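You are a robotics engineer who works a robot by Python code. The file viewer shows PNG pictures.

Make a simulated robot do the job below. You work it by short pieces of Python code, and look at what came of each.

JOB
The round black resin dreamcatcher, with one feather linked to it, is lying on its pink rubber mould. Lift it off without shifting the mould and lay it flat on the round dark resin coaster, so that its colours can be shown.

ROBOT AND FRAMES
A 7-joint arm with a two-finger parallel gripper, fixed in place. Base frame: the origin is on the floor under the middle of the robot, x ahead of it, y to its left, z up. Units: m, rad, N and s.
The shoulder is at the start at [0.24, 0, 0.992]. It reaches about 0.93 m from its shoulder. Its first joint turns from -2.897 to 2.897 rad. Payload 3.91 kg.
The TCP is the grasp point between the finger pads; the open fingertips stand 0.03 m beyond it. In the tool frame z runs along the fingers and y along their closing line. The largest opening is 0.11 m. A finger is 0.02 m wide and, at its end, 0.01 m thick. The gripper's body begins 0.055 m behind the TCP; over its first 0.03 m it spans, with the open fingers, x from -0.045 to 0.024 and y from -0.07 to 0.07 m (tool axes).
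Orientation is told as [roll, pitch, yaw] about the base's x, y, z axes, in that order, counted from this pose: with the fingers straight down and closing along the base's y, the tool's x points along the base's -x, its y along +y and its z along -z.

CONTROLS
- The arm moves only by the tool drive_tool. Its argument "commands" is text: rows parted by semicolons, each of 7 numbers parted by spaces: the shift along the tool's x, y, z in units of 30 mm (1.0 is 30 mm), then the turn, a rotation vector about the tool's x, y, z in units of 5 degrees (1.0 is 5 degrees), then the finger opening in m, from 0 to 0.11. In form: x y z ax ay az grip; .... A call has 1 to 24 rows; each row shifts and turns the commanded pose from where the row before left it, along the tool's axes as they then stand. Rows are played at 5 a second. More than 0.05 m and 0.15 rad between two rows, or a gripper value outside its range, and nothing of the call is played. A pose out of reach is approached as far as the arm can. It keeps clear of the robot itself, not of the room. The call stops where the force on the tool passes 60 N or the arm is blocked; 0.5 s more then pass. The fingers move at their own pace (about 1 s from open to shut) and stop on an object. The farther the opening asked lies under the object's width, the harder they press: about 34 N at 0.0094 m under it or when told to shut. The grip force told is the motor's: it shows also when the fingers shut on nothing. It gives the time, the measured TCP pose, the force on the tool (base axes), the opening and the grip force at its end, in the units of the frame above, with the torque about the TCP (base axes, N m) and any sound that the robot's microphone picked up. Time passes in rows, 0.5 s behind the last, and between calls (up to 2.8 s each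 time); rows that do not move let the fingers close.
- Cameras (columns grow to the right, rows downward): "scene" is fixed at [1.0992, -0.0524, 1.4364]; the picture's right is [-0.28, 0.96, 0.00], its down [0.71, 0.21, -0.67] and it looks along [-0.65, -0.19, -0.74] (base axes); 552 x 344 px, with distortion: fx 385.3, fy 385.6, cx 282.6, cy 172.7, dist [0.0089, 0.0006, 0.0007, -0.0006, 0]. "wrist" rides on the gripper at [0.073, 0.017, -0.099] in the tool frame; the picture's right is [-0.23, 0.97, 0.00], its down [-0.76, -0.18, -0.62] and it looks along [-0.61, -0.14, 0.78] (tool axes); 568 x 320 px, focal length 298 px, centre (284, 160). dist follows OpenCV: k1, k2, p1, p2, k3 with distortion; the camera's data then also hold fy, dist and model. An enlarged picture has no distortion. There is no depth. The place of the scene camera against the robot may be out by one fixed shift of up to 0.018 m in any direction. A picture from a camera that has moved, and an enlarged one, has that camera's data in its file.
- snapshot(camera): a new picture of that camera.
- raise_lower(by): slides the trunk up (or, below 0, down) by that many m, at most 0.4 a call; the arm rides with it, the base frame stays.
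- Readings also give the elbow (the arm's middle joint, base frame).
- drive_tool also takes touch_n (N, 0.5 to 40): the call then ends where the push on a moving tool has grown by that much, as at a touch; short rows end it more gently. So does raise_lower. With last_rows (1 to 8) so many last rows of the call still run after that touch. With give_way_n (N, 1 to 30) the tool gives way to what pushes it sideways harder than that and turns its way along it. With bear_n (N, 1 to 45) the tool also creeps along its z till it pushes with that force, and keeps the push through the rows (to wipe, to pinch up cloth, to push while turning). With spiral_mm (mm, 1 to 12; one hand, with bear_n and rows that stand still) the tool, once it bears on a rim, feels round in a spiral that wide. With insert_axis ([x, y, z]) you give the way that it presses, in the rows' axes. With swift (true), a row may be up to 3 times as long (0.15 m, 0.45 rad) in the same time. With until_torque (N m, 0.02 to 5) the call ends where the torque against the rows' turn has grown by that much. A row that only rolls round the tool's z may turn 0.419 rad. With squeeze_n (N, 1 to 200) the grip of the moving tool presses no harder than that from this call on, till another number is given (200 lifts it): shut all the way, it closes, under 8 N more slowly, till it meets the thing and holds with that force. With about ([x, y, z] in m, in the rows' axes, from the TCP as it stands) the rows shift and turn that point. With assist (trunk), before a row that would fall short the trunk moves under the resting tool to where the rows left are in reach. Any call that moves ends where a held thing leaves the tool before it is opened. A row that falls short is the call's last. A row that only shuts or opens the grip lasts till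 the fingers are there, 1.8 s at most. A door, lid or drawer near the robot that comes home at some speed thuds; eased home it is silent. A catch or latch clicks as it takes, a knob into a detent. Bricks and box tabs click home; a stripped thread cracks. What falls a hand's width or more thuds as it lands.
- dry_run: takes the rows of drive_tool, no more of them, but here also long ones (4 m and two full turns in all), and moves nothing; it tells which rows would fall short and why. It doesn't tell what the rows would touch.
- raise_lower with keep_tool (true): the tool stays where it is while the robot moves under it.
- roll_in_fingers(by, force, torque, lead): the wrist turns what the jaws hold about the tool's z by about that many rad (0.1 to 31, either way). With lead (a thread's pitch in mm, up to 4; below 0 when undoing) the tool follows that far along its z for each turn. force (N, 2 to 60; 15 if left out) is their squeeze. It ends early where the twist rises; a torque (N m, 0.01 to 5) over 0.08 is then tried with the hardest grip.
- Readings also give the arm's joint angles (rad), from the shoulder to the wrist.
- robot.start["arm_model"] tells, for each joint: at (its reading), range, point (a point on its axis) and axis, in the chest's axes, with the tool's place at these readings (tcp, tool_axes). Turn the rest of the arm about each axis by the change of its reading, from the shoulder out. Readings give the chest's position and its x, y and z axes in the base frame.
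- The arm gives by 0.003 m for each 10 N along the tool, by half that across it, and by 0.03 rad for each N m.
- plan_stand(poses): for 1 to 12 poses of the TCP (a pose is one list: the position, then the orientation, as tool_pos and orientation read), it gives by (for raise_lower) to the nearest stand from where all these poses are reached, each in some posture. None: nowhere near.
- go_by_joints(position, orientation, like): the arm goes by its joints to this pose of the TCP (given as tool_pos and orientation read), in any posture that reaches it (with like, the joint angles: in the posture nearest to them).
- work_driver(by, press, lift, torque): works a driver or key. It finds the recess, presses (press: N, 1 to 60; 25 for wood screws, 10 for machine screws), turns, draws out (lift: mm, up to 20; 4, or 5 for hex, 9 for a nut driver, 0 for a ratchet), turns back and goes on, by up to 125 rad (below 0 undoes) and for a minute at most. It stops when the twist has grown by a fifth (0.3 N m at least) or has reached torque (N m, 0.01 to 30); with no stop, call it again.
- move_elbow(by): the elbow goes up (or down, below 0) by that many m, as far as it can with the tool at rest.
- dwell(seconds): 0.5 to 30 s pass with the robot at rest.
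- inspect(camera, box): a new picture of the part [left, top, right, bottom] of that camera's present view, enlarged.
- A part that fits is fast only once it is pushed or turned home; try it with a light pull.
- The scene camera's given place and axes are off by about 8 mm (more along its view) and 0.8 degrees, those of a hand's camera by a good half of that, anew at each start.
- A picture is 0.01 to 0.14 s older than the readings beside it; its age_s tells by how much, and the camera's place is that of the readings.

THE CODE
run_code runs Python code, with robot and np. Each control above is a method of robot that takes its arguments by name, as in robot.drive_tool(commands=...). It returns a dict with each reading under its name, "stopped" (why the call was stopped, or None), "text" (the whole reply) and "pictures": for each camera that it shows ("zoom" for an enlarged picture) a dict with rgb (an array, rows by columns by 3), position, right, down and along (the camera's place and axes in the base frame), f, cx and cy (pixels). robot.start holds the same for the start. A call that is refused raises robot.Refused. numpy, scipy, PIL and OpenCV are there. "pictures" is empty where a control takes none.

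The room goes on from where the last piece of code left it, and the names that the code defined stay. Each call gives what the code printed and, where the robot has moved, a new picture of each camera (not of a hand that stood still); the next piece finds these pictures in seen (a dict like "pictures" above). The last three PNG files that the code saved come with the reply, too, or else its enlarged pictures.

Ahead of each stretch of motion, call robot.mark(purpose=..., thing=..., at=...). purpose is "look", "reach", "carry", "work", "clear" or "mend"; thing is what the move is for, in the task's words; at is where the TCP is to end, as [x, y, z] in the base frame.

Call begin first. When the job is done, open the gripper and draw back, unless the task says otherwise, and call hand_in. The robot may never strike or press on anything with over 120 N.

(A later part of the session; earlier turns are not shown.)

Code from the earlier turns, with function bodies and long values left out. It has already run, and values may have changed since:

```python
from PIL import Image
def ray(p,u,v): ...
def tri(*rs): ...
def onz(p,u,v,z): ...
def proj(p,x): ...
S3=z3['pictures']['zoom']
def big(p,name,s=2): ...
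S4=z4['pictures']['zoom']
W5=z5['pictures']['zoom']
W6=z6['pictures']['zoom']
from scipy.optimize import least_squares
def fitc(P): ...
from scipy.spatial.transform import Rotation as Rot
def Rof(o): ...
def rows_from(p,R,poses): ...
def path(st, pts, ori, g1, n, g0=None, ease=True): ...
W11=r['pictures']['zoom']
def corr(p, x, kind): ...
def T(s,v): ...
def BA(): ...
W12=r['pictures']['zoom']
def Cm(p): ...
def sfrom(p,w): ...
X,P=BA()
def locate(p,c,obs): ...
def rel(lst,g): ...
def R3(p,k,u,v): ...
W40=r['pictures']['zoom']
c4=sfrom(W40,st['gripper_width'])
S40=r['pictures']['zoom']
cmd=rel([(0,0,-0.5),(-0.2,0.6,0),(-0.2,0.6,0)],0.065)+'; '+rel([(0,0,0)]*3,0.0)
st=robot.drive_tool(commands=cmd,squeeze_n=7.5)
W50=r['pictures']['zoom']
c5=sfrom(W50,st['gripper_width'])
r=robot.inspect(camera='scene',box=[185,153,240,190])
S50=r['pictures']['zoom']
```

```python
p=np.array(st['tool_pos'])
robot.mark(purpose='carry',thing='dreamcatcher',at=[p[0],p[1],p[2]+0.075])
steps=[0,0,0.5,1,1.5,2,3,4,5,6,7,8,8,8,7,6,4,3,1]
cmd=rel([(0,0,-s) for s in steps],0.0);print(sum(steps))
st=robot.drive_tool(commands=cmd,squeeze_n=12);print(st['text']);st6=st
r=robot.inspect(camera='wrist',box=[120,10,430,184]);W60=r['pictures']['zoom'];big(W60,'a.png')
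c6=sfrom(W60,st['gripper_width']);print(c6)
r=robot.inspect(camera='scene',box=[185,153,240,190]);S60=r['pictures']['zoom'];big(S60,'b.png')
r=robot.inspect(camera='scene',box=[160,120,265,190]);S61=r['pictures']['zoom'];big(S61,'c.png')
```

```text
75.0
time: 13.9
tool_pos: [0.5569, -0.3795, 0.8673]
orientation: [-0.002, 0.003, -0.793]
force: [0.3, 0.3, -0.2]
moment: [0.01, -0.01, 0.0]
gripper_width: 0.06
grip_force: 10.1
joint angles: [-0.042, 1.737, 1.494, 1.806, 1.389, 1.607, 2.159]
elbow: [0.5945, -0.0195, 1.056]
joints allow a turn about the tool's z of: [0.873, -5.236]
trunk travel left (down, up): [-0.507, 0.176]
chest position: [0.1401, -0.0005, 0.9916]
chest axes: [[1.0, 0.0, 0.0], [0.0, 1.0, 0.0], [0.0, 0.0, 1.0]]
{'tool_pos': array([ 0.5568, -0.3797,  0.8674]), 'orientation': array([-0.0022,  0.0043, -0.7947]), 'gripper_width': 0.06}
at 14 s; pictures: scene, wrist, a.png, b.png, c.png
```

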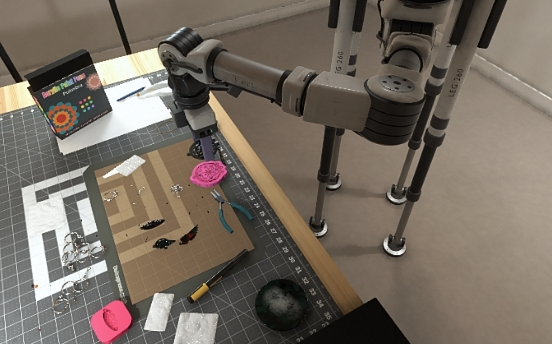

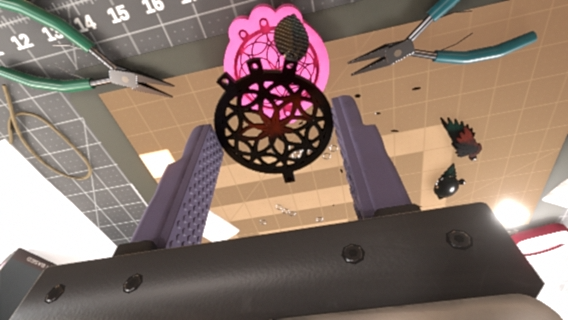

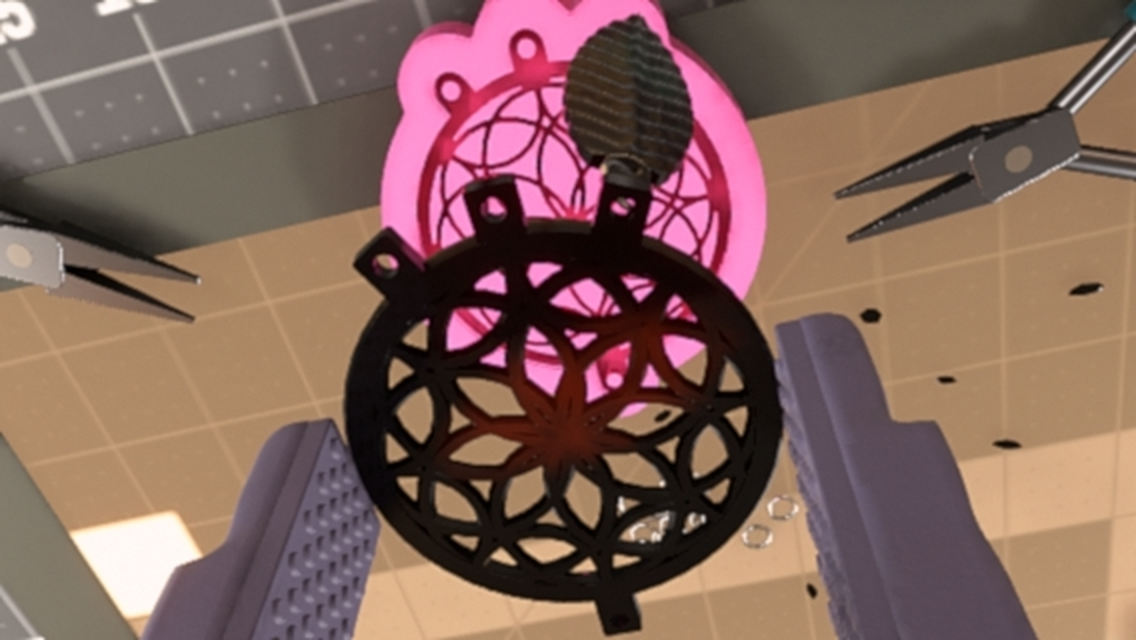

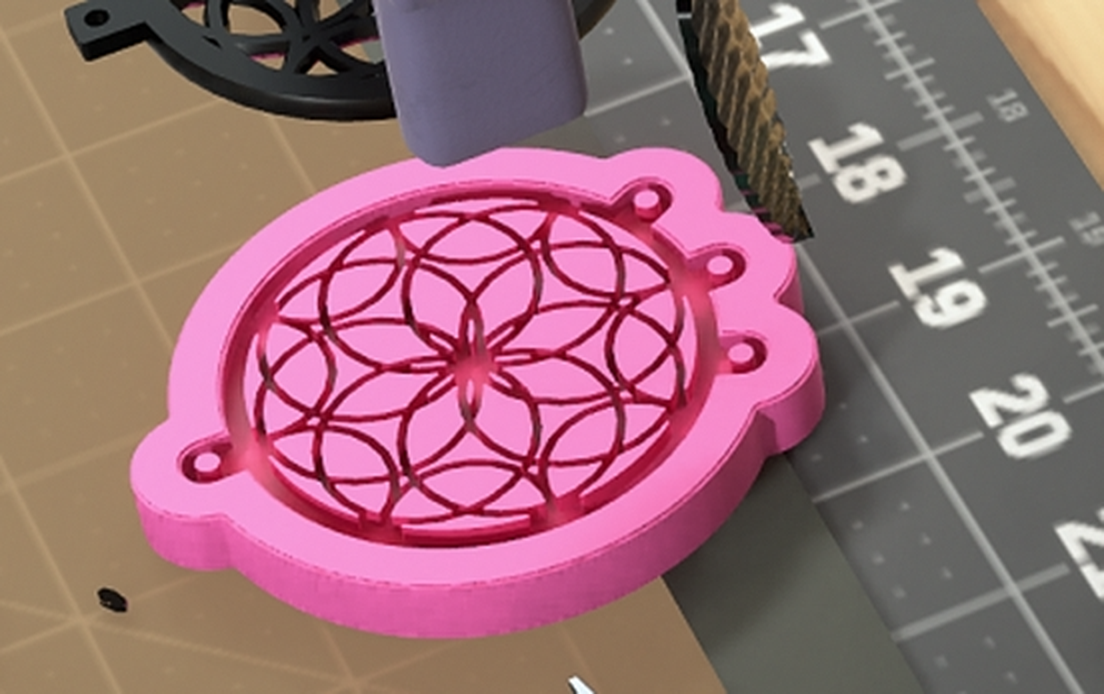

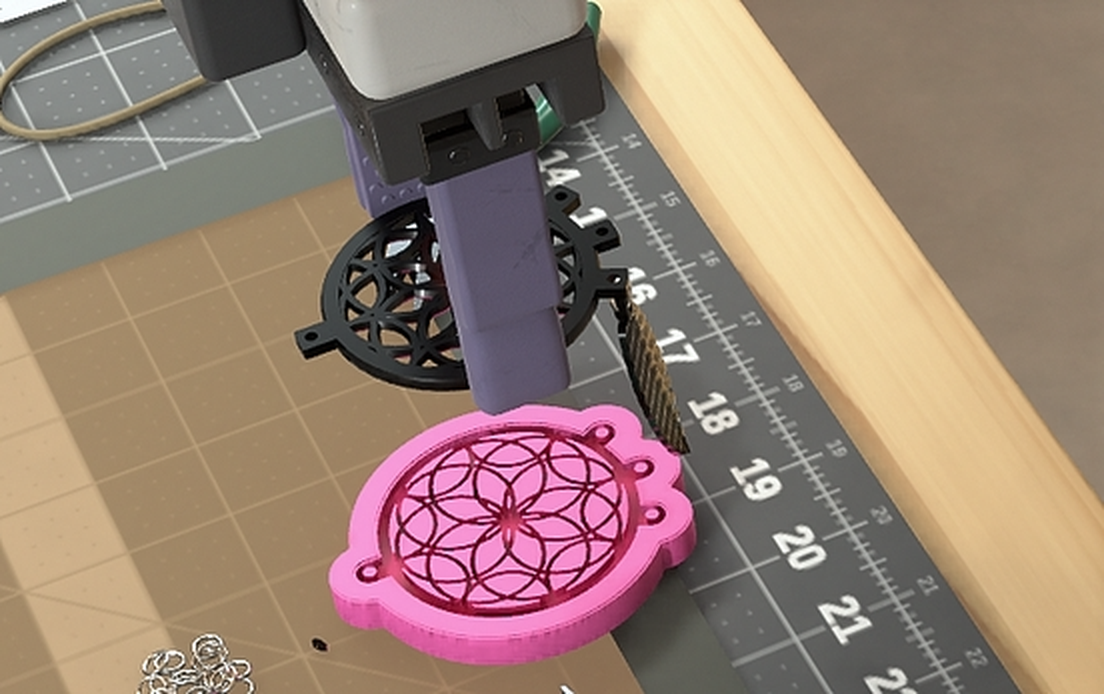

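```python
tip=tri(R3(W60,'w',637,15),R3(S61,'s',688,452));print('tip',tip)
H={}
for n,a,b in [('A',(385,263),(562,196)),('B',(494,208),(603,232)),('C',(624,205),(617,280)),('top',(619,619),(311,338))]:
    H[n]=tri(R3(W60,'w',*a),R3(S61,'s',*b));print(n,H[n])
def base(p,uv): return np.array([(uv[0]/2-p['cx'])/p['f'],(uv[1]/2-p['cy'])/p['f']])*297.6+[284,160]
for a,b in [((385,263),(285,115)),((494,208),(437,36)),((619,619),(615,613))]: print(base(W60,a),base(W50,b))
for z in (0.755,0.757,0.759):
    print(z,'scene',fitc([onz(corr(S3,X,'s'),u,v,z) for u,v in [(149,188),(190,91),(272,63),(345,85),(394,180),(375,245),(280,298),(196,276)]]))
    print(z,'wrist',fitc([onz(corr(W6,X,'w'),u/2,v/2,z) for u,v in [(256,380),(310,262),(390,208),(500,181),(715,224),(805,380),(700,540),(530,581),(330,525)]]))
print('tablet edge',onz(corr(W6,X,'w'),1136/2,285/2,0.75),onz(corr(W6,X,'w'),780/2,625/2,0.75))
```

```text
tip (array([ 0.5436, -0.3384,  0.7825]), [4.8545578350418924e-05, 4.854557835031046e-05])
A (array([ 0.5248, -0.3699,  0.8383]), [0.00021524656699719796, 0.00021524656699726586])
B (array([ 0.5331, -0.3565,  0.8382]), [0.000179119956194889, 0.000179119956194935])
C (array([ 0.5463, -0.3479,  0.838 ]), [5.625197758383978e-05, 5.6251977583974024e-05])
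top (array([ 0.5815, -0.4052,  0.8375]), [0.0002051764762073648, 0.00020517647620709042])
[225.0585  81.4659] [225.1775  82.2675]
[254.8021  66.4577] [254.6275  66.9612]
[288.9118 178.6102] [289.115 178.755]
0.755 scene (array([ 0.8101, -0.1299,  0.0477]), np.float64(0.00047529922556336507))
0.755 wrist (array([ 0.8129, -0.1293,  0.0478]), np.float64(0.0006304769967914736))
0.757 scene (array([ 0.811 , -0.1297,  0.0476]), np.float64(0.00047388781077978975))
0.757 wrist (array([ 0.811 , -0.129 ,  0.0475]), np.float64(0.000627110155770029))
0.759 scene (array([ 0.8118, -0.1294,  0.0474]), np.float64(0.00047247639627551186))
0.759 wrist (array([ 0.8092, -0.1287,  0.0473]), np.float64(0.0006237433146600926))
tablet edge [ 0.8164 -0.0243  0.75  ] [ 0.8865 -0.0965  0.75  ]
at 14 s; pictures: none, as the robot has not moved
```

```python
yaw2=np.radians(27)
ua=np.radians(108.4+45.4)+yaw2;u=np.array([np.cos(ua),np.sin(ua),0])
CC=np.array([0.811,-0.1293,0])
P0=CC+0.08*u+[0,0,0.845]
cmd=path(st,[[0.655,-0.16,0.88],P0],[0,0,yaw2],0.0,22)
d=robot.dry_run(commands=cmd);print(d['text'],robot.plan_stand(poses=[[0.811,-0.129,0.788,0,0,yaw2]])['text'])
if 'every row is in reach' in d['text']:
    robot.mark(purpose='carry',thing='dreamcatcher',at=[0.811,-0.1293,0.79])
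    st=robot.drive_tool(commands=cmd);print(st['text']);st7=st
    r=robot.inspect(camera='wrist',box=[80,10,480,235]);W70=r['pictures']['zoom'];big(W70,'a.png')
    c7=sfrom(W70,st['gripper_width']);print(c7,P0)
    r=robot.inspect(camera='scene',box=[200,225,360,340]);S70=r['pictures']['zoom'];big(S70,'b.png')
```

```text
every row is in reach by: 0.0
time: 16.5
tool_pos: [0.6368, -0.2195, 0.8688]
orientation: [-0.004, -0.002, -0.215]
force: [0.0, 0.5, -0.1]
moment: [0.05, 0.0, 0.04]
gripper_width: 0.0512
grip_force: 0.1
joint angles: [-0.49, 1.745, 1.47, 1.955, 1.372, 1.595, 1.881]
elbow: [0.5678, 0.1336, 1.0589]
joints allow a turn about the tool's z of: [1.047, -4.887]
trunk travel left (down, up): [-0.507, 0.176]
chest position: [0.1401, -0.0006, 0.9916]
chest axes: [[1.0, 0.0, 0.0], [0.0, 1.0, 0.0002], [0.0, -0.0002, 1.0]]
stopped in row 11: the held thing left the tool; the commanded pose is now the measured one
{'tool_pos': array([ 0.6374, -0.2192,  0.8695]), 'orientation': array([-0.0018, -0.002 , -0.2183]), 'gripper_width': 0.0512} [ 0.731  -0.1304  0.845 ]
at 17 s; pictures: scene, wrist, a.png, b.png
```

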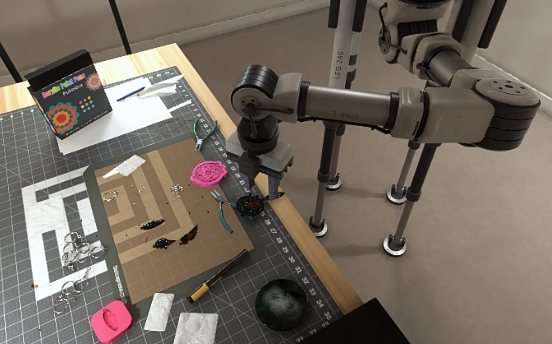

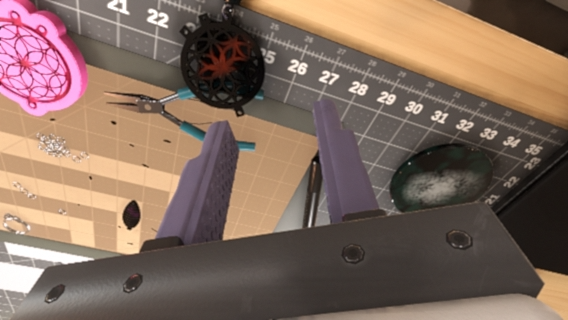

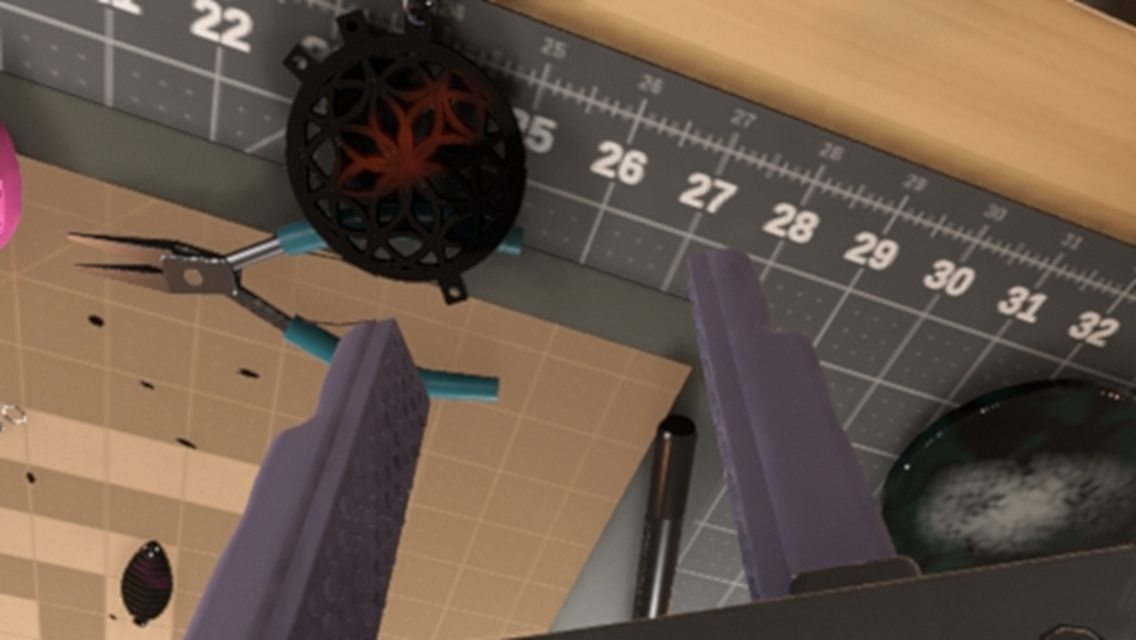

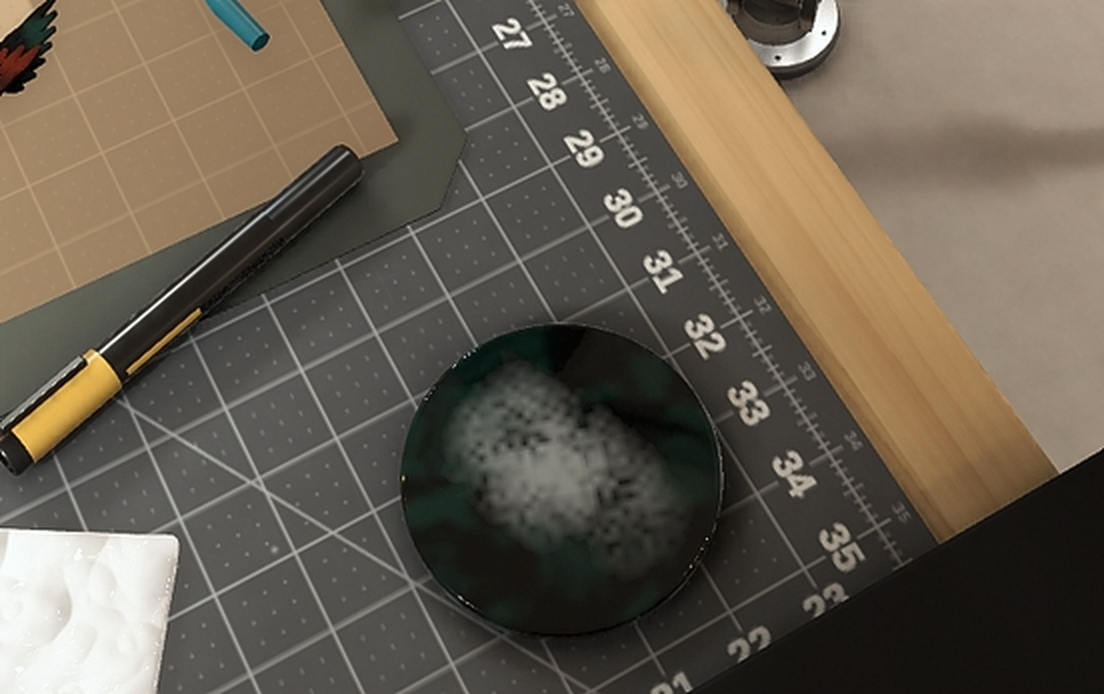

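```python
def bigg(p,name,g=0.7):
    im=Image.fromarray((255*(p['rgb']/255.)**g).astype('uint8'));im.resize((im.width*2,im.height*2),Image.LANCZOS).save(name)
r=robot.inspect(camera='wrist',box=[120,0,333,120]);W71=r['pictures']['zoom'];bigg(W71,'a.png')
r=robot.inspect(camera='scene',box=[208,178,296,234]);S71=r['pictures']['zoom'];bigg(S71,'b.png')
r=robot.inspect(camera='scene',box=[232,184,290,222]);S72=r['pictures']['zoom'];bigg(S72,'c.png')
```

```text
at 19 s; pictures: a.png, b.png, c.png
```

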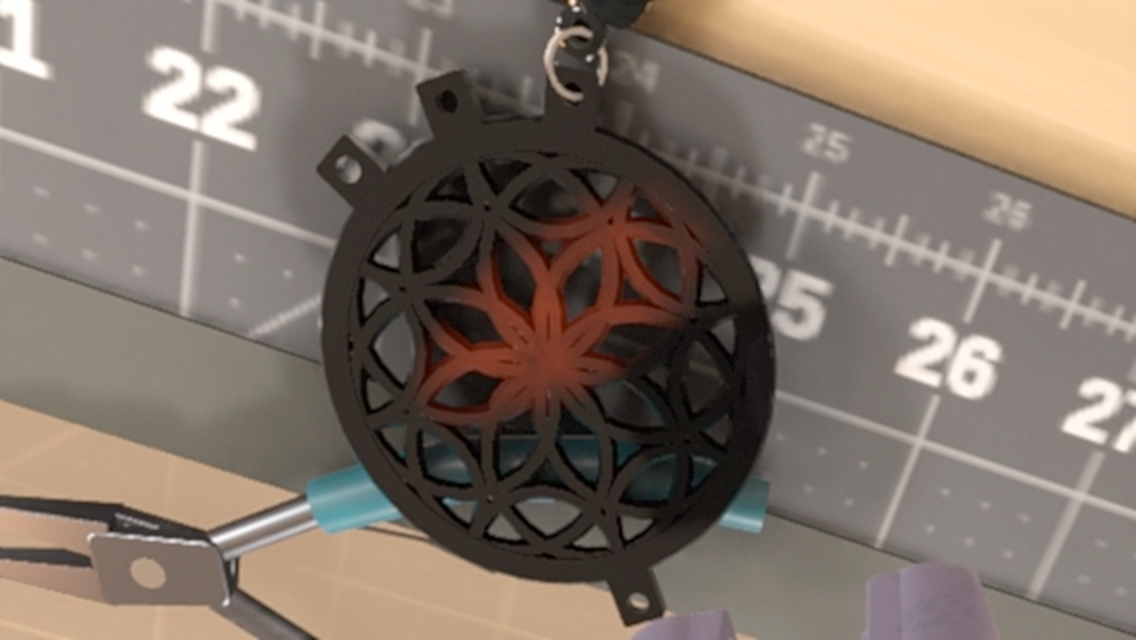

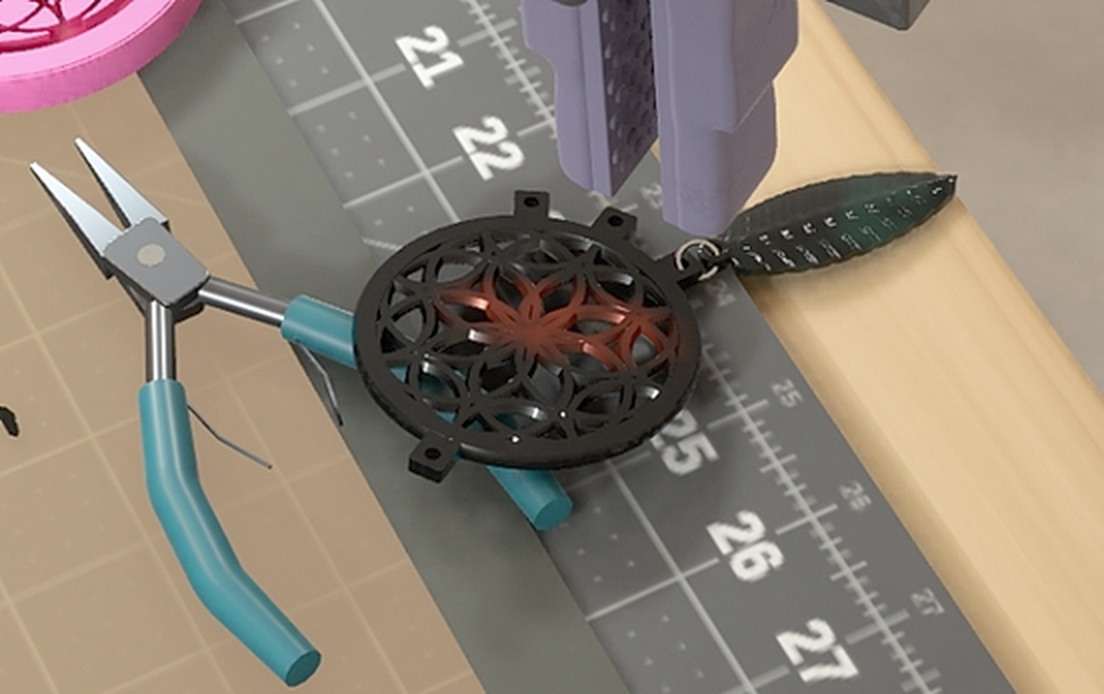

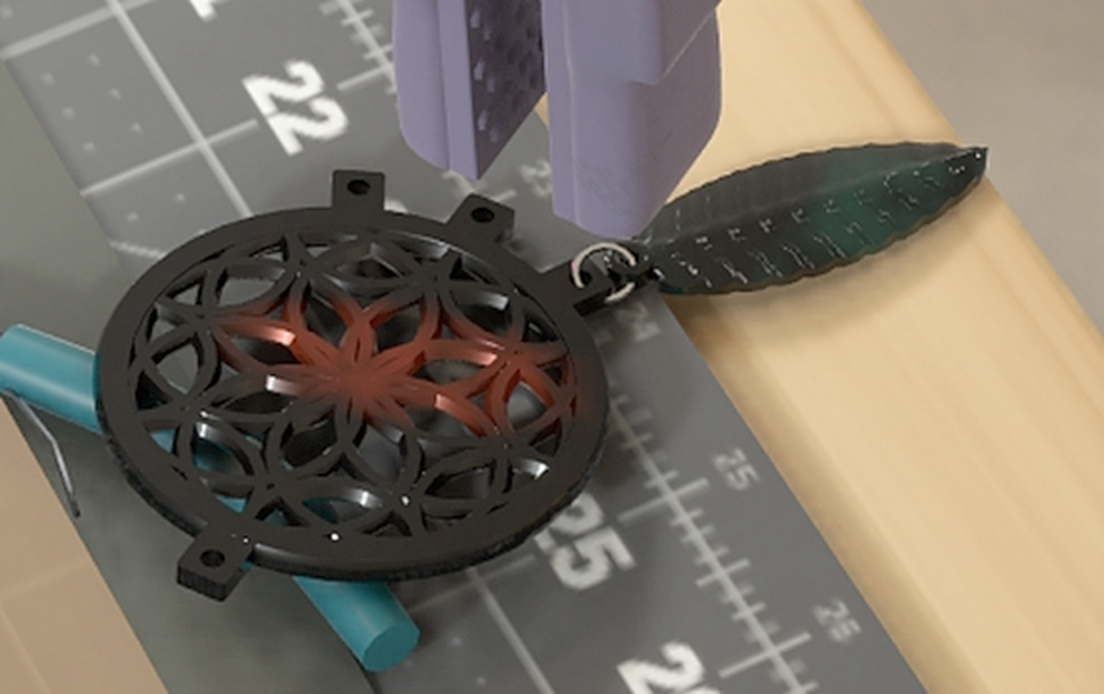

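```python
H={}
for n,a,b in [('A',(347,169),(358,187)),('B',(448,101),(482,215)),('C',(571,92),(587,278)),('top',(638,601),(212,557)),('c',(546,361),(356,380))]:
    t=tri(R3(W71,'w',*a),R3(S72,'s',*b));H[n]=t[0];print(n,t)
for n,a,b in [('handle end',(766,505),(552,514)),('handle start',(312,503),(290,316)),('pivot',(148,572),(151,256))]:
    print(n,tri(R3(W71,'w',*a),R3(S71,'s',*b)))
print('other end',tri(R3(W70,'w',497,389),R3(S71,'s',302,668)))
print('tips',tri(R3(W70,'w',76,266),R3(S71,'s',33,163)),tri(R3(W70,'w',69,235),R3(S71,'s',79,139)),P['p1'],P['p2'])
A=np.array(list(H.values()));m=A.mean(0);n_=np.linalg.svd(A-m)[2][2];n_*=np.sign(n_[2]);print(n_,np.degrees(np.arccos(n_[2])),np.degrees(np.arctan2(n_[1],n_[0])))
d=H['B']-H['top'];print(np.linalg.norm(d),np.degrees(np.arctan2(d[1],d[0])))
for n,a,b in [('22',(202,98),(489,147)),('26',(949,358),(744,546))]:
    print(n,tri(R3(W71,'w',*a),R3(S71,'s',*b)))
print('feather tip',onz(corr(S71,X,'s'),957/2,176/2,0.753))
```

```text
A (array([ 0.5885, -0.2655,  0.756 ]), [0.0005817963639221501, 0.000581796363922205])
B (array([ 0.5875, -0.2498,  0.7547]), [0.0007036599934695826, 0.0007036599934695842])
C (array([ 0.5932, -0.2348,  0.7548]), [0.00027083309811689357, 0.00027083309811693396])
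top (array([ 0.6535, -0.2598,  0.7671]), [0.0008839408505085622, 0.0008839408505085343])
c (array([ 0.6196, -0.2547,  0.7601]), [0.0005822926891962944, 0.0005822926891962474])
handle end (array([ 0.6526, -0.2392,  0.7561]), [0.0009196280264767075, 0.0009196280264766155])
handle start (array([ 0.6242, -0.2988,  0.755 ]), [0.0003228211799088096, 0.00032282117990891133])
pivot (array([ 0.6216, -0.3256,  0.7592]), [0.0006093846763802991, 0.0006093846763804256])
other end (array([ 0.6937, -0.2695,  0.7559]), [0.0006769365360182446, 0.0006769365360182845])
tips (array([ 0.6058, -0.3553,  0.7563]), [0.0008864414907589175, 0.0008864414907589961]) (array([ 0.598 , -0.3497,  0.7563]), [0.0006951881615022462, 0.0006951881615023107]) [ 0.6058 -0.3557  0.7568] [ 0.5982 -0.3503  0.7565]
[-0.1717  0.0642  0.9831] 10.560662578645648 159.4977307650177
0.06795262022884864 171.3253064281691
22 (array([ 0.5741, -0.2792,  0.7502]), [0.0005338940218245216, 0.0005338940218245668])
26 (array([ 0.6461, -0.207 ,  0.7505]), [0.0008840127462445345, 0.0008840127462446053])
feather tip [ 0.5588 -0.1943  0.753 ]
at 19 s; pictures: none, as the robot has not moved
```

```python
cen=np.array([0.6200,-0.2547,0.7605]);ori3=[0,np.radians(-10.6),np.radians(-20.5)]
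print(Rof(ori3)[:,2])
g=cen+0.0245*n_;pre=cen+0.045*n_
robot.mark(purpose='mend',thing='dreamcatcher',at=[float(v) for v in g])
cmd=path(st,[pre+0.03*n_,pre],ori3,0.070,10)
st=robot.drive_tool(commands=cmd);print(st['text']);st8=st
r=robot.inspect(camera='wrist',box=[140,25,420,183]);W80=r['pictures']['zoom'];bigg(W80,'a.png')
c8=sfrom(W80,st['gripper_width']);print(c8,pre)
r=robot.inspect(camera='scene',box=[208,178,296,234]);S80=r['pictures']['zoom'];bigg(S80,'b.png')
for n in H:print(n,2*proj(corr(W80,X,'w'),H[n]))
```

```text
[ 0.1723 -0.0644 -0.9829]
time: 21.9
tool_pos: [0.6128, -0.2517, 0.8053]
orientation: [-0.001, -0.181, -0.357]
force: [1.0, -0.1, -1.0]
moment: [0.03, -0.01, -0.01]
gripper_width: 0.0703
grip_force: 0.0
joint angles: [-0.445, 1.698, 1.6, 2.117, 1.655, 1.433, 1.812]
elbow: [0.5787, 0.1199, 1.0347]
joints allow a turn about the tool's z of: [1.047, -4.887]
trunk travel left (down, up): [-0.507, 0.176]
chest position: [0.1402, -0.0005, 0.9916]
chest axes: [[1.0, 0.0, -0.0001], [0.0, 1.0, 0.0001], [0.0001, -0.0001, 1.0]]
{'tool_pos': array([ 0.6138, -0.2524,  0.8041]), 'orientation': array([-0.0014, -0.1819, -0.3585]), 'gripper_width': 0.0703} [ 0.6123 -0.2518  0.8047]
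A [328.2103 204.6449]
B [423.2011 126.3571]
C [553.9279  96.9505]
top [644.6042 538.7085]
c [543.3253 348.4014]
at 22 s; pictures: scene, wrist, a.png, b.png
```

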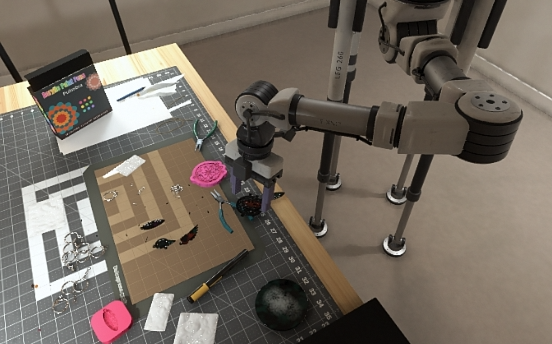

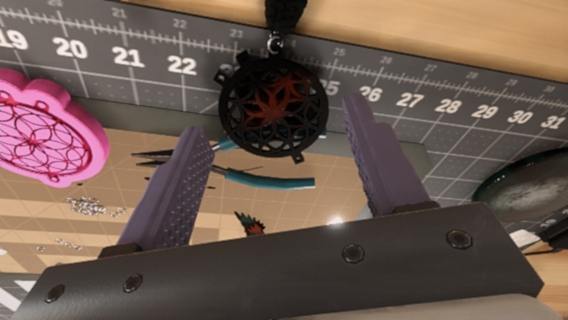

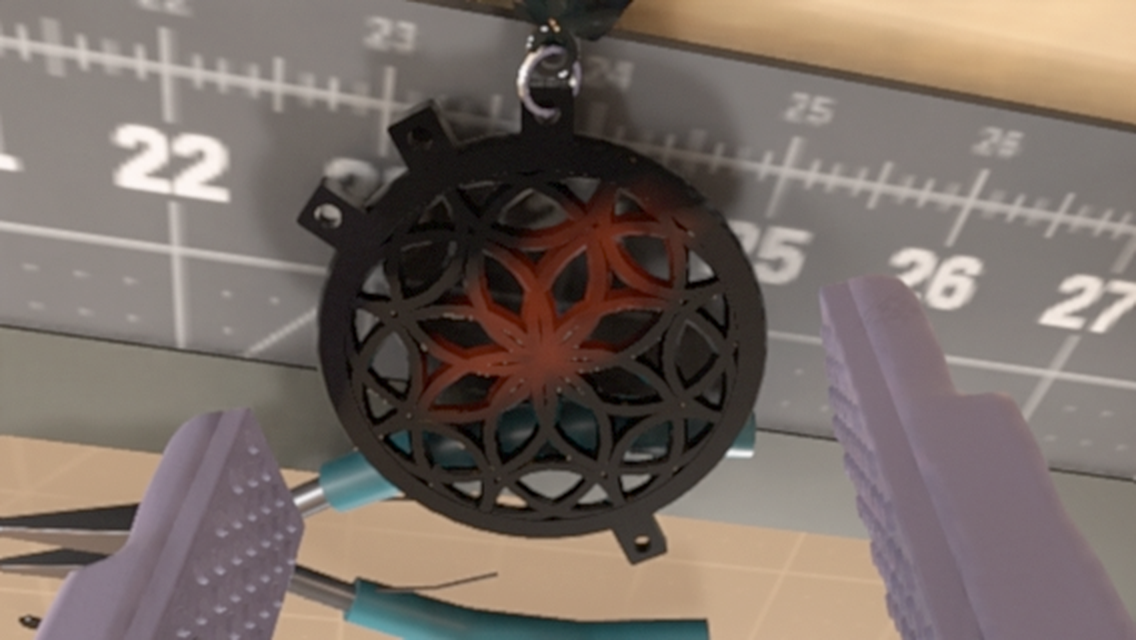

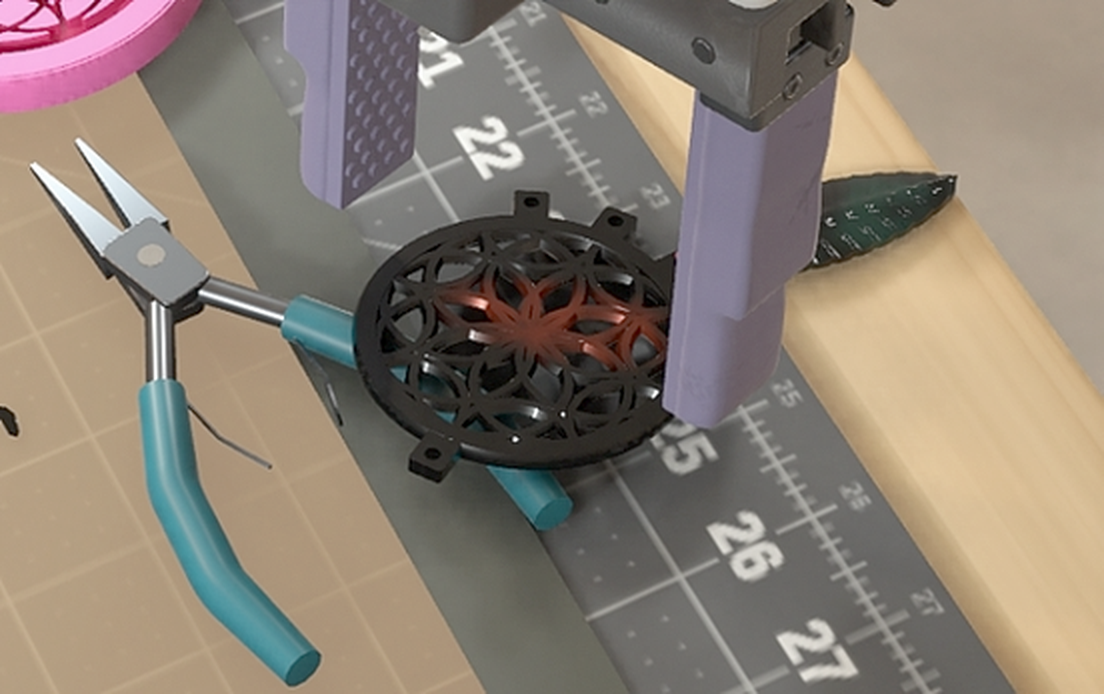

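```python
# disc model: x to tab B, z up
rr=0.034
def pol(a): return np.array([rr*np.cos(np.radians(a)),rr*np.sin(np.radians(a)),0])
M={'B':pol(0),'A':pol(26.8),'C':pol(-26.8),'top':pol(180),'c':np.zeros(3)}
def pnp(p,c,obs,guess,ang):
    q=corr(p,X,'w')
    f=lambda t:np.concatenate([2*proj(q,t[:3]+Rot.from_euler('xyz',t[3:]).apply(M[n]))-uv for n,uv in obs.items()])
    o=least_squares(f,[*guess,0,0,ang],x_scale=.001)
    R=Rof(c['orientation']);D=Rot.from_euler('xyz',o.x[3:]).as_matrix()
    print('centre',o.x[:3],'normal',D[:,2],'res',np.abs(o.fun).max());print('tool: centre',R.T@(o.x[:3]-c['tool_pos']),'normal',R.T@D[:,2],'C',R.T@D@M['C']);return o.x
pnp(W80,c8,{'A':(328,214),'B':(421,135),'top':(643,543),'c':(542,354),'C':(548,108)},cen,np.radians(171))
Sc=corr(S80,X,'s')
for a in(1,-1):
  for b in (-1,1): print(a,b,2*proj(Sc,T(c8,[a*X[12],b*(c8['gripper_width']/2+X[13]),X[14]])))
print(Rof(c8['orientation']).T@(cen-c8['tool_pos']),Rof(st['orientation']).T@(cen-st['tool_pos']))
```

```text
centre [ 0.6224 -0.2566  0.7584] normal [-0.1905  0.1134  0.9751] res 5.73340443737186
tool: centre [-0.0011 -0.0009  0.0466] normal [ 0.0382  0.038  -0.9985] C [0.0329 0.0086 0.0016]
1 -1 [412.4197 157.3396]
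1 1 [728.7781 349.1127]
-1 -1 [338.9224 212.675 ]
-1 1 [657.8425 409.5003]
[0.0014 0.0001 0.0441] [ 0.0004 -0.0002  0.0455]
at 22 s; pictures: none, as the robot has not moved
```

```python
cmd=rel([(0,-0.2,2.5),(0,-0.2,4.5),(0,0,4.5),(0,0,4),(0,0,2.5),(0,0,1.5),(0,0,0.8),(0,0,0.5)],0.070)
st=robot.drive_tool(commands=cmd,touch_n=2.5);print(st['text']);st9=st
r=robot.inspect(camera='wrist',box=[140,35,420,193]);W90=r['pictures']['zoom'];bigg(W90,'a.png')
c9=sfrom(W90,st['gripper_width']);print(c9,g)
r=robot.inspect(camera='scene',box=[218,184,282,225]);S90=r['pictures']['zoom'];bigg(S90,'b.png')
```

```text
time: 23.7
tool_pos: [0.6161, -0.2533, 0.7841]
orientation: [-0.001, -0.18, -0.356]
force: [-0.5, 0.1, 0.1]
moment: [-0.05, -0.03, 0.02]
gripper_width: 0.0703
grip_force: 0.1
joint angles: [-0.436, 1.674, 1.644, 2.108, 1.696, 1.408, 1.808]
elbow: [0.5787, 0.1194, 1.026]
joints allow a turn about the tool's z of: [1.222, -4.887]
trunk travel left (down, up): [-0.507, 0.176]
chest position: [0.1401, -0.0005, 0.9916]
chest axes: [[1.0, 0.0, 0.0], [0.0, 1.0, 0.0], [0.0, 0.0, 1.0]]
{'tool_pos': array([ 0.6156, -0.2535,  0.7845]), 'orientation': array([-0.0003, -0.1811, -0.3597]), 'gripper_width': 0.0703} [ 0.6158 -0.2531  0.7846]
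at 24 s; pictures: scene, wrist, a.png, b.png
```

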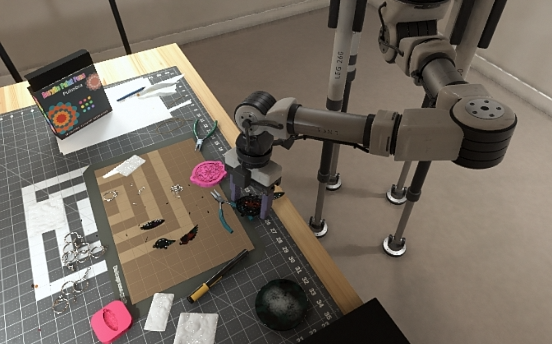

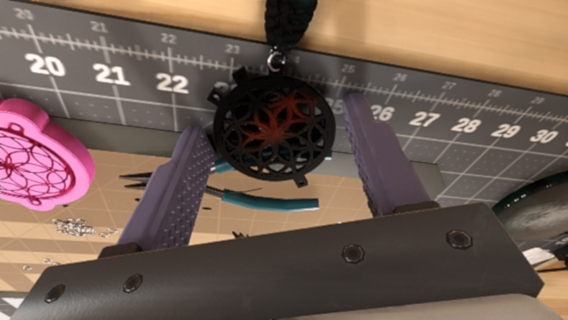

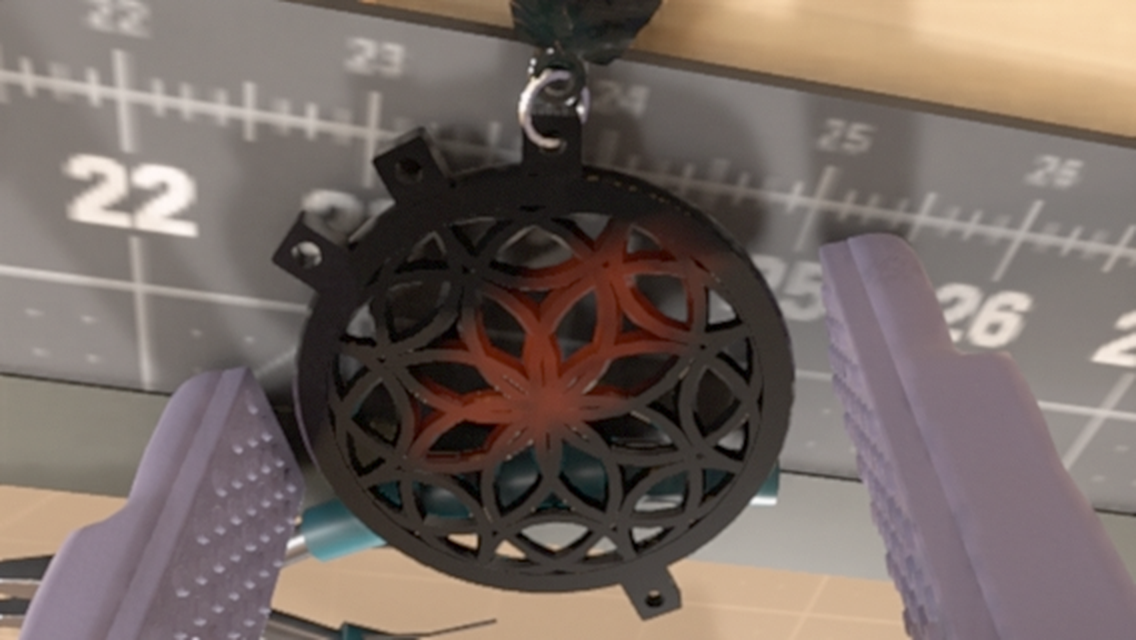

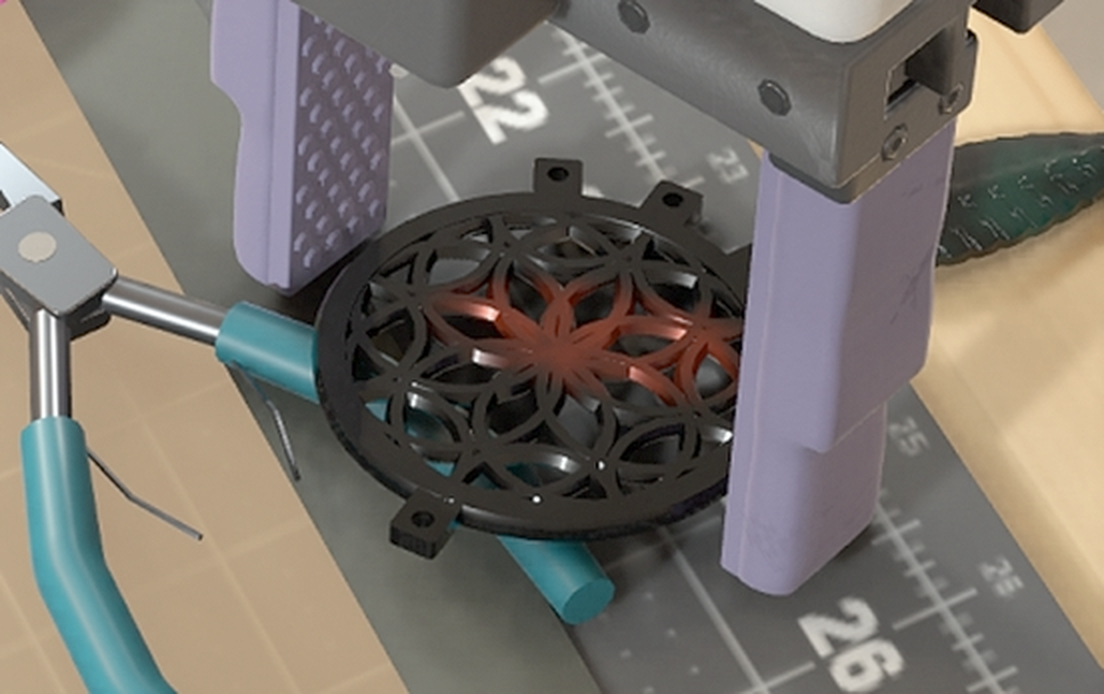

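```python
M['A']=pol(26.5);M['C']=pol(-25.8)
pnp(W90,c9,{'A':(305,254),'B':(408,169),'top':(655,600),'c':(546,409),'C':(551,141)},cen,np.radians(171))
st=robot.drive_tool(commands=rel([(0,0,0)]*3,0.0),squeeze_n=18);print(st['text']);st10=st
r=robot.inspect(camera='wrist',box=[140,35,420,193]);W100=r['pictures']['zoom'];bigg(W100,'a.png')
c10=sfrom(W100,st['gripper_width'])
r=robot.inspect(camera='scene',box=[218,184,282,225]);S100=r['pictures']['zoom'];bigg(S100,'b.png')
```

```text
centre [ 0.6203 -0.2548  0.7623] normal [-0.1572  0.082   0.9842] res 3.2012026406534346
tool: centre [-0.0007  0.0004  0.0227] normal [-0.0042  0.0211 -0.9998] C [0.033  0.0084 0.    ]
time: 25.2
tool_pos: [0.6161, -0.2534, 0.784]
orientation: [-0.001, -0.18, -0.356]
force: [0.3, 0.1, -0.5]
mean force: [-0.03, 0.01, -0.02]
moment: [0.01, 0.0, -0.01]
gripper_width: 0.0596
grip_force: 16.0
joint angles: [-0.436, 1.674, 1.644, 2.108, 1.696, 1.408, 1.808]
elbow: [0.5787, 0.1194, 1.026]
joints allow a turn about the tool's z of: [1.222, -4.887]
trunk travel left (down, up): [-0.507, 0.176]
chest position: [0.1401, -0.0005, 0.9916]
chest axes: [[1.0, 0.0, 0.0], [0.0, 1.0, 0.0], [0.0, 0.0, 1.0]]
at 25 s; pictures: scene, wrist, a.png, b.png
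```

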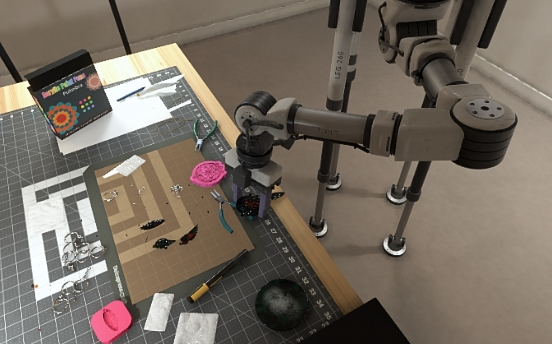

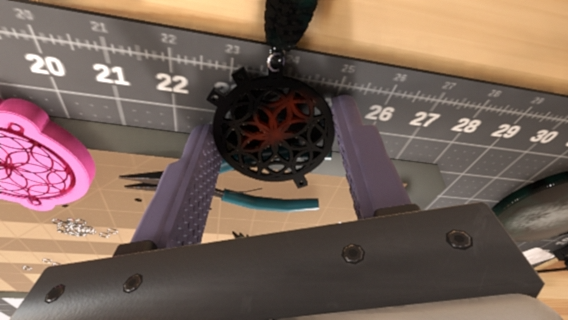

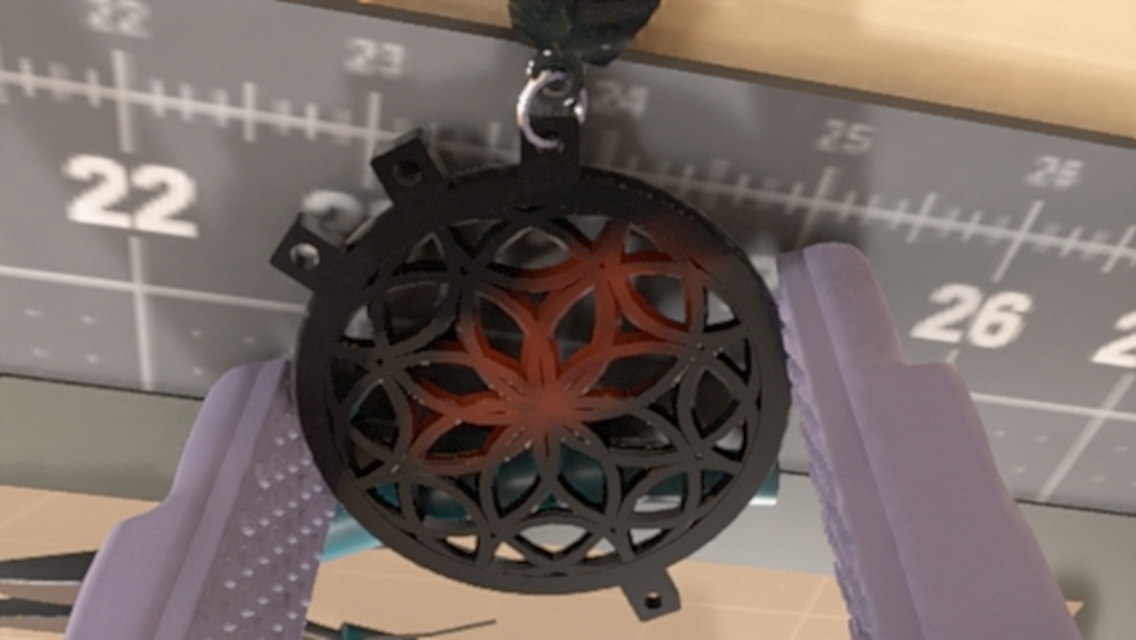

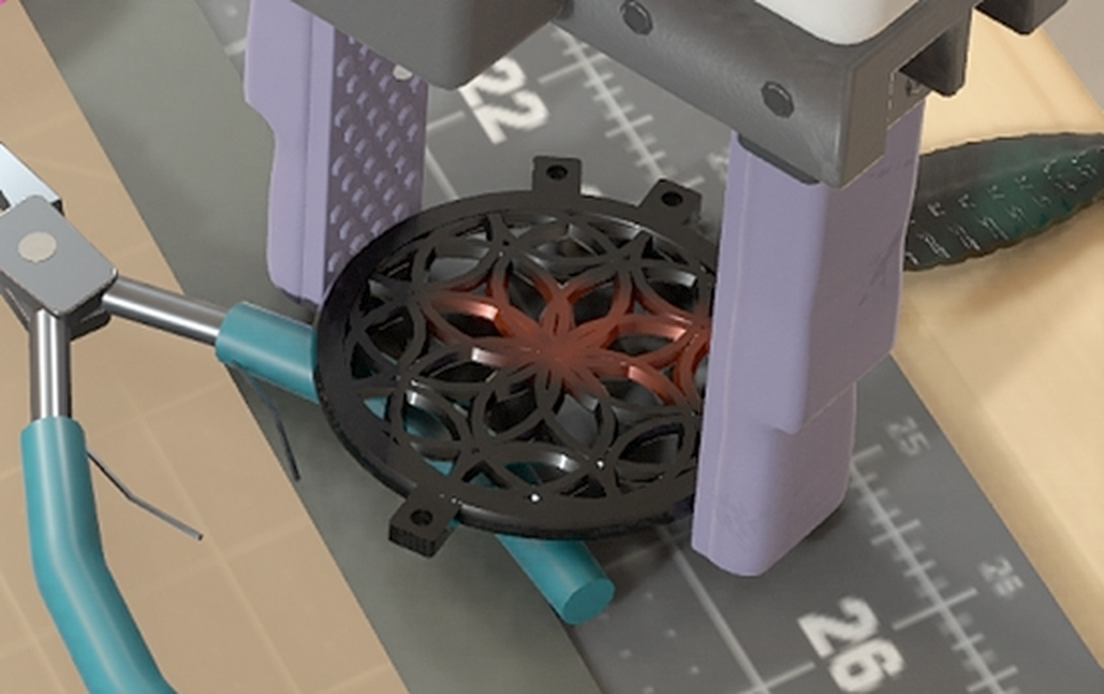

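```python
robot.mark(purpose='carry',thing='dreamcatcher',at=[0.811,-0.1293,0.789])
cmd=path(st,[[0.612,-0.251,0.825],[0.622,-0.24,0.842]],[0,0,np.radians(-18)],0.0,16)
st=robot.drive_tool(commands=cmd);print(st['text']);st11=st
r=robot.inspect(camera='wrist',box=[140,35,420,193]);W110=r['pictures']['zoom'];bigg(W110,'a.png')
c11=sfrom(W110,st['gripper_width'])
r=robot.inspect(camera='scene',box=[200,160,310,230]);S110=r['pictures']['zoom'];bigg(S110,'b.png')
```

```text
time: 28.7
tool_pos: [0.6225, -0.2398, 0.8442]
orientation: [0.004, -0.011, -0.319]
force: [0.0, 0.0, -0.7]
moment: [-0.04, -0.01, 0.01]
gripper_width: 0.0596
grip_force: 16.2
joint angles: [-0.438, 1.728, 1.524, 1.984, 1.417, 1.552, 1.911]
elbow: [0.579, 0.117, 1.0489]
joints allow a turn about the tool's z of: [1.047, -5.061]
trunk travel left (down, up): [-0.507, 0.176]
chest position: [0.1401, -0.0005, 0.9916]
chest axes: [[1.0, 0.0, 0.0], [0.0, 1.0, -0.0001], [0.0, 0.0001, 1.0]]
at 29 s; pictures: scene, wrist, a.png, b.png
```

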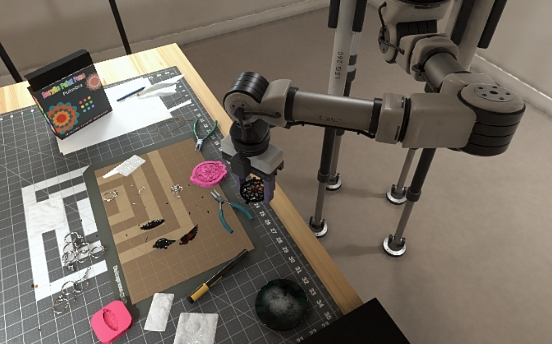

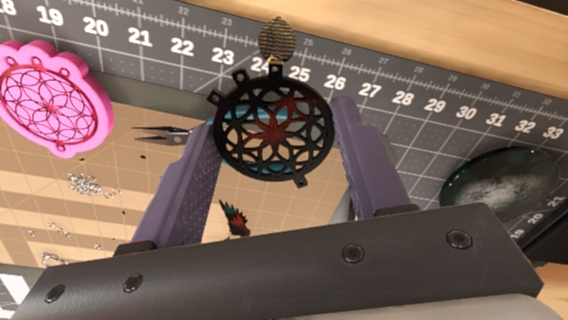

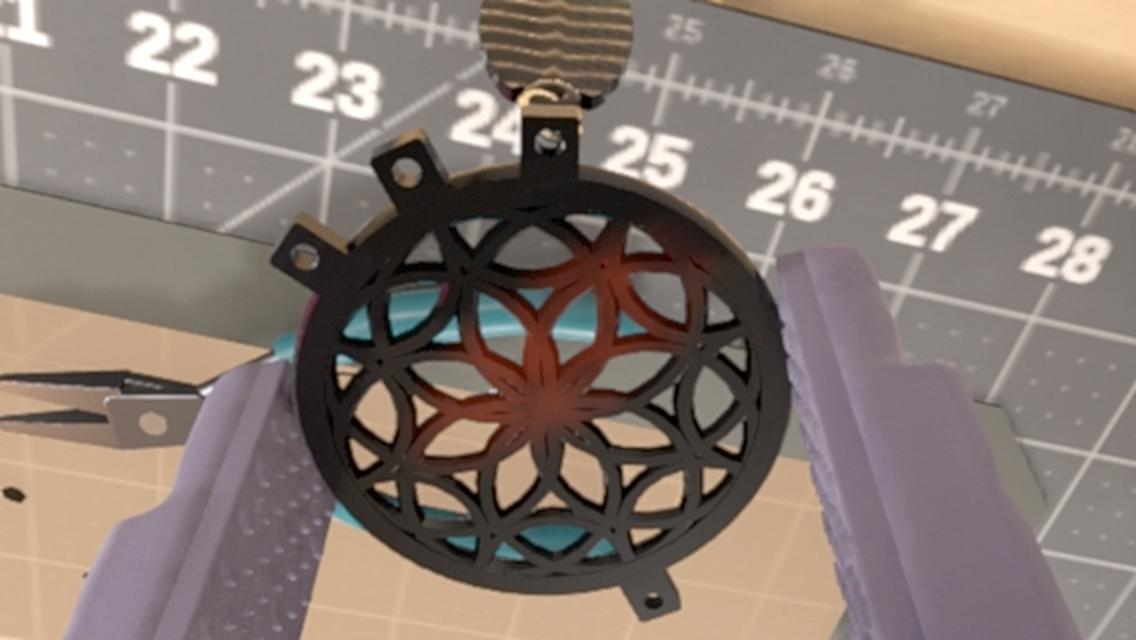

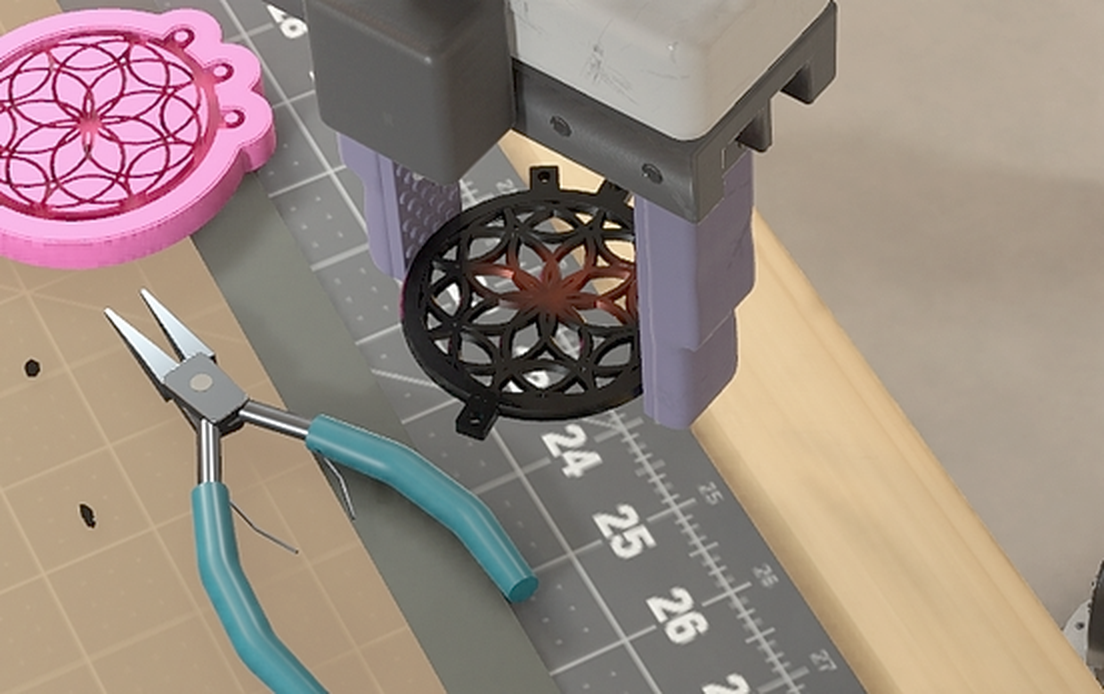

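```python
yaw2=np.radians(15);ua=np.radians(165.7)+yaw2;u=np.array([np.cos(ua),np.sin(ua),0])
P0=CC+0.08*u+[0,0,0.837]
cmd=path(st,[[0.685,-0.15,0.845],P0],[0,0,yaw2],0.0,20)
st=robot.drive_tool(commands=cmd);print(st['text']);st12=st
r=robot.inspect(camera='wrist',box=[70,0,490,236]);W120=r['pictures']['zoom'];bigg(W120,'a.png')
c12=sfrom(W120,st['gripper_width']);print(c12,P0)
r=robot.inspect(camera='scene',box=[200,210,380,340]);S120=r['pictures']['zoom'];bigg(S120,'b.png')
```

```text
time: 33.2
tool_pos: [0.7304, -0.13, 0.8337]
orientation: [0.002, 0.007, 0.264]
force: [0.4, -0.5, -0.6]
moment: [0.01, -0.02, -0.02]
gripper_width: 0.0596
grip_force: 16.5
joint angles: [-0.63, 1.717, 1.571, 1.77, 1.421, 1.545, 1.74]
elbow: [0.5481, 0.1795, 1.0453]
joints allow a turn about the tool's z of: [1.222, -4.887]
trunk travel left (down, up): [-0.507, 0.176]
chest position: [0.14, -0.0005, 0.9916]
chest axes: [[1.0, 0.0, 0.0001], [0.0, 1.0, 0.0], [-0.0001, 0.0, 1.0]]
{'tool_pos': array([ 0.7299, -0.1303,  0.8339]), 'orientation': array([0.0014, 0.0075, 0.2618]), 'gripper_width': 0.0596} [ 0.731  -0.1303  0.837 ]
at 33 s; pictures: scene, wrist, a.png, b.png
```

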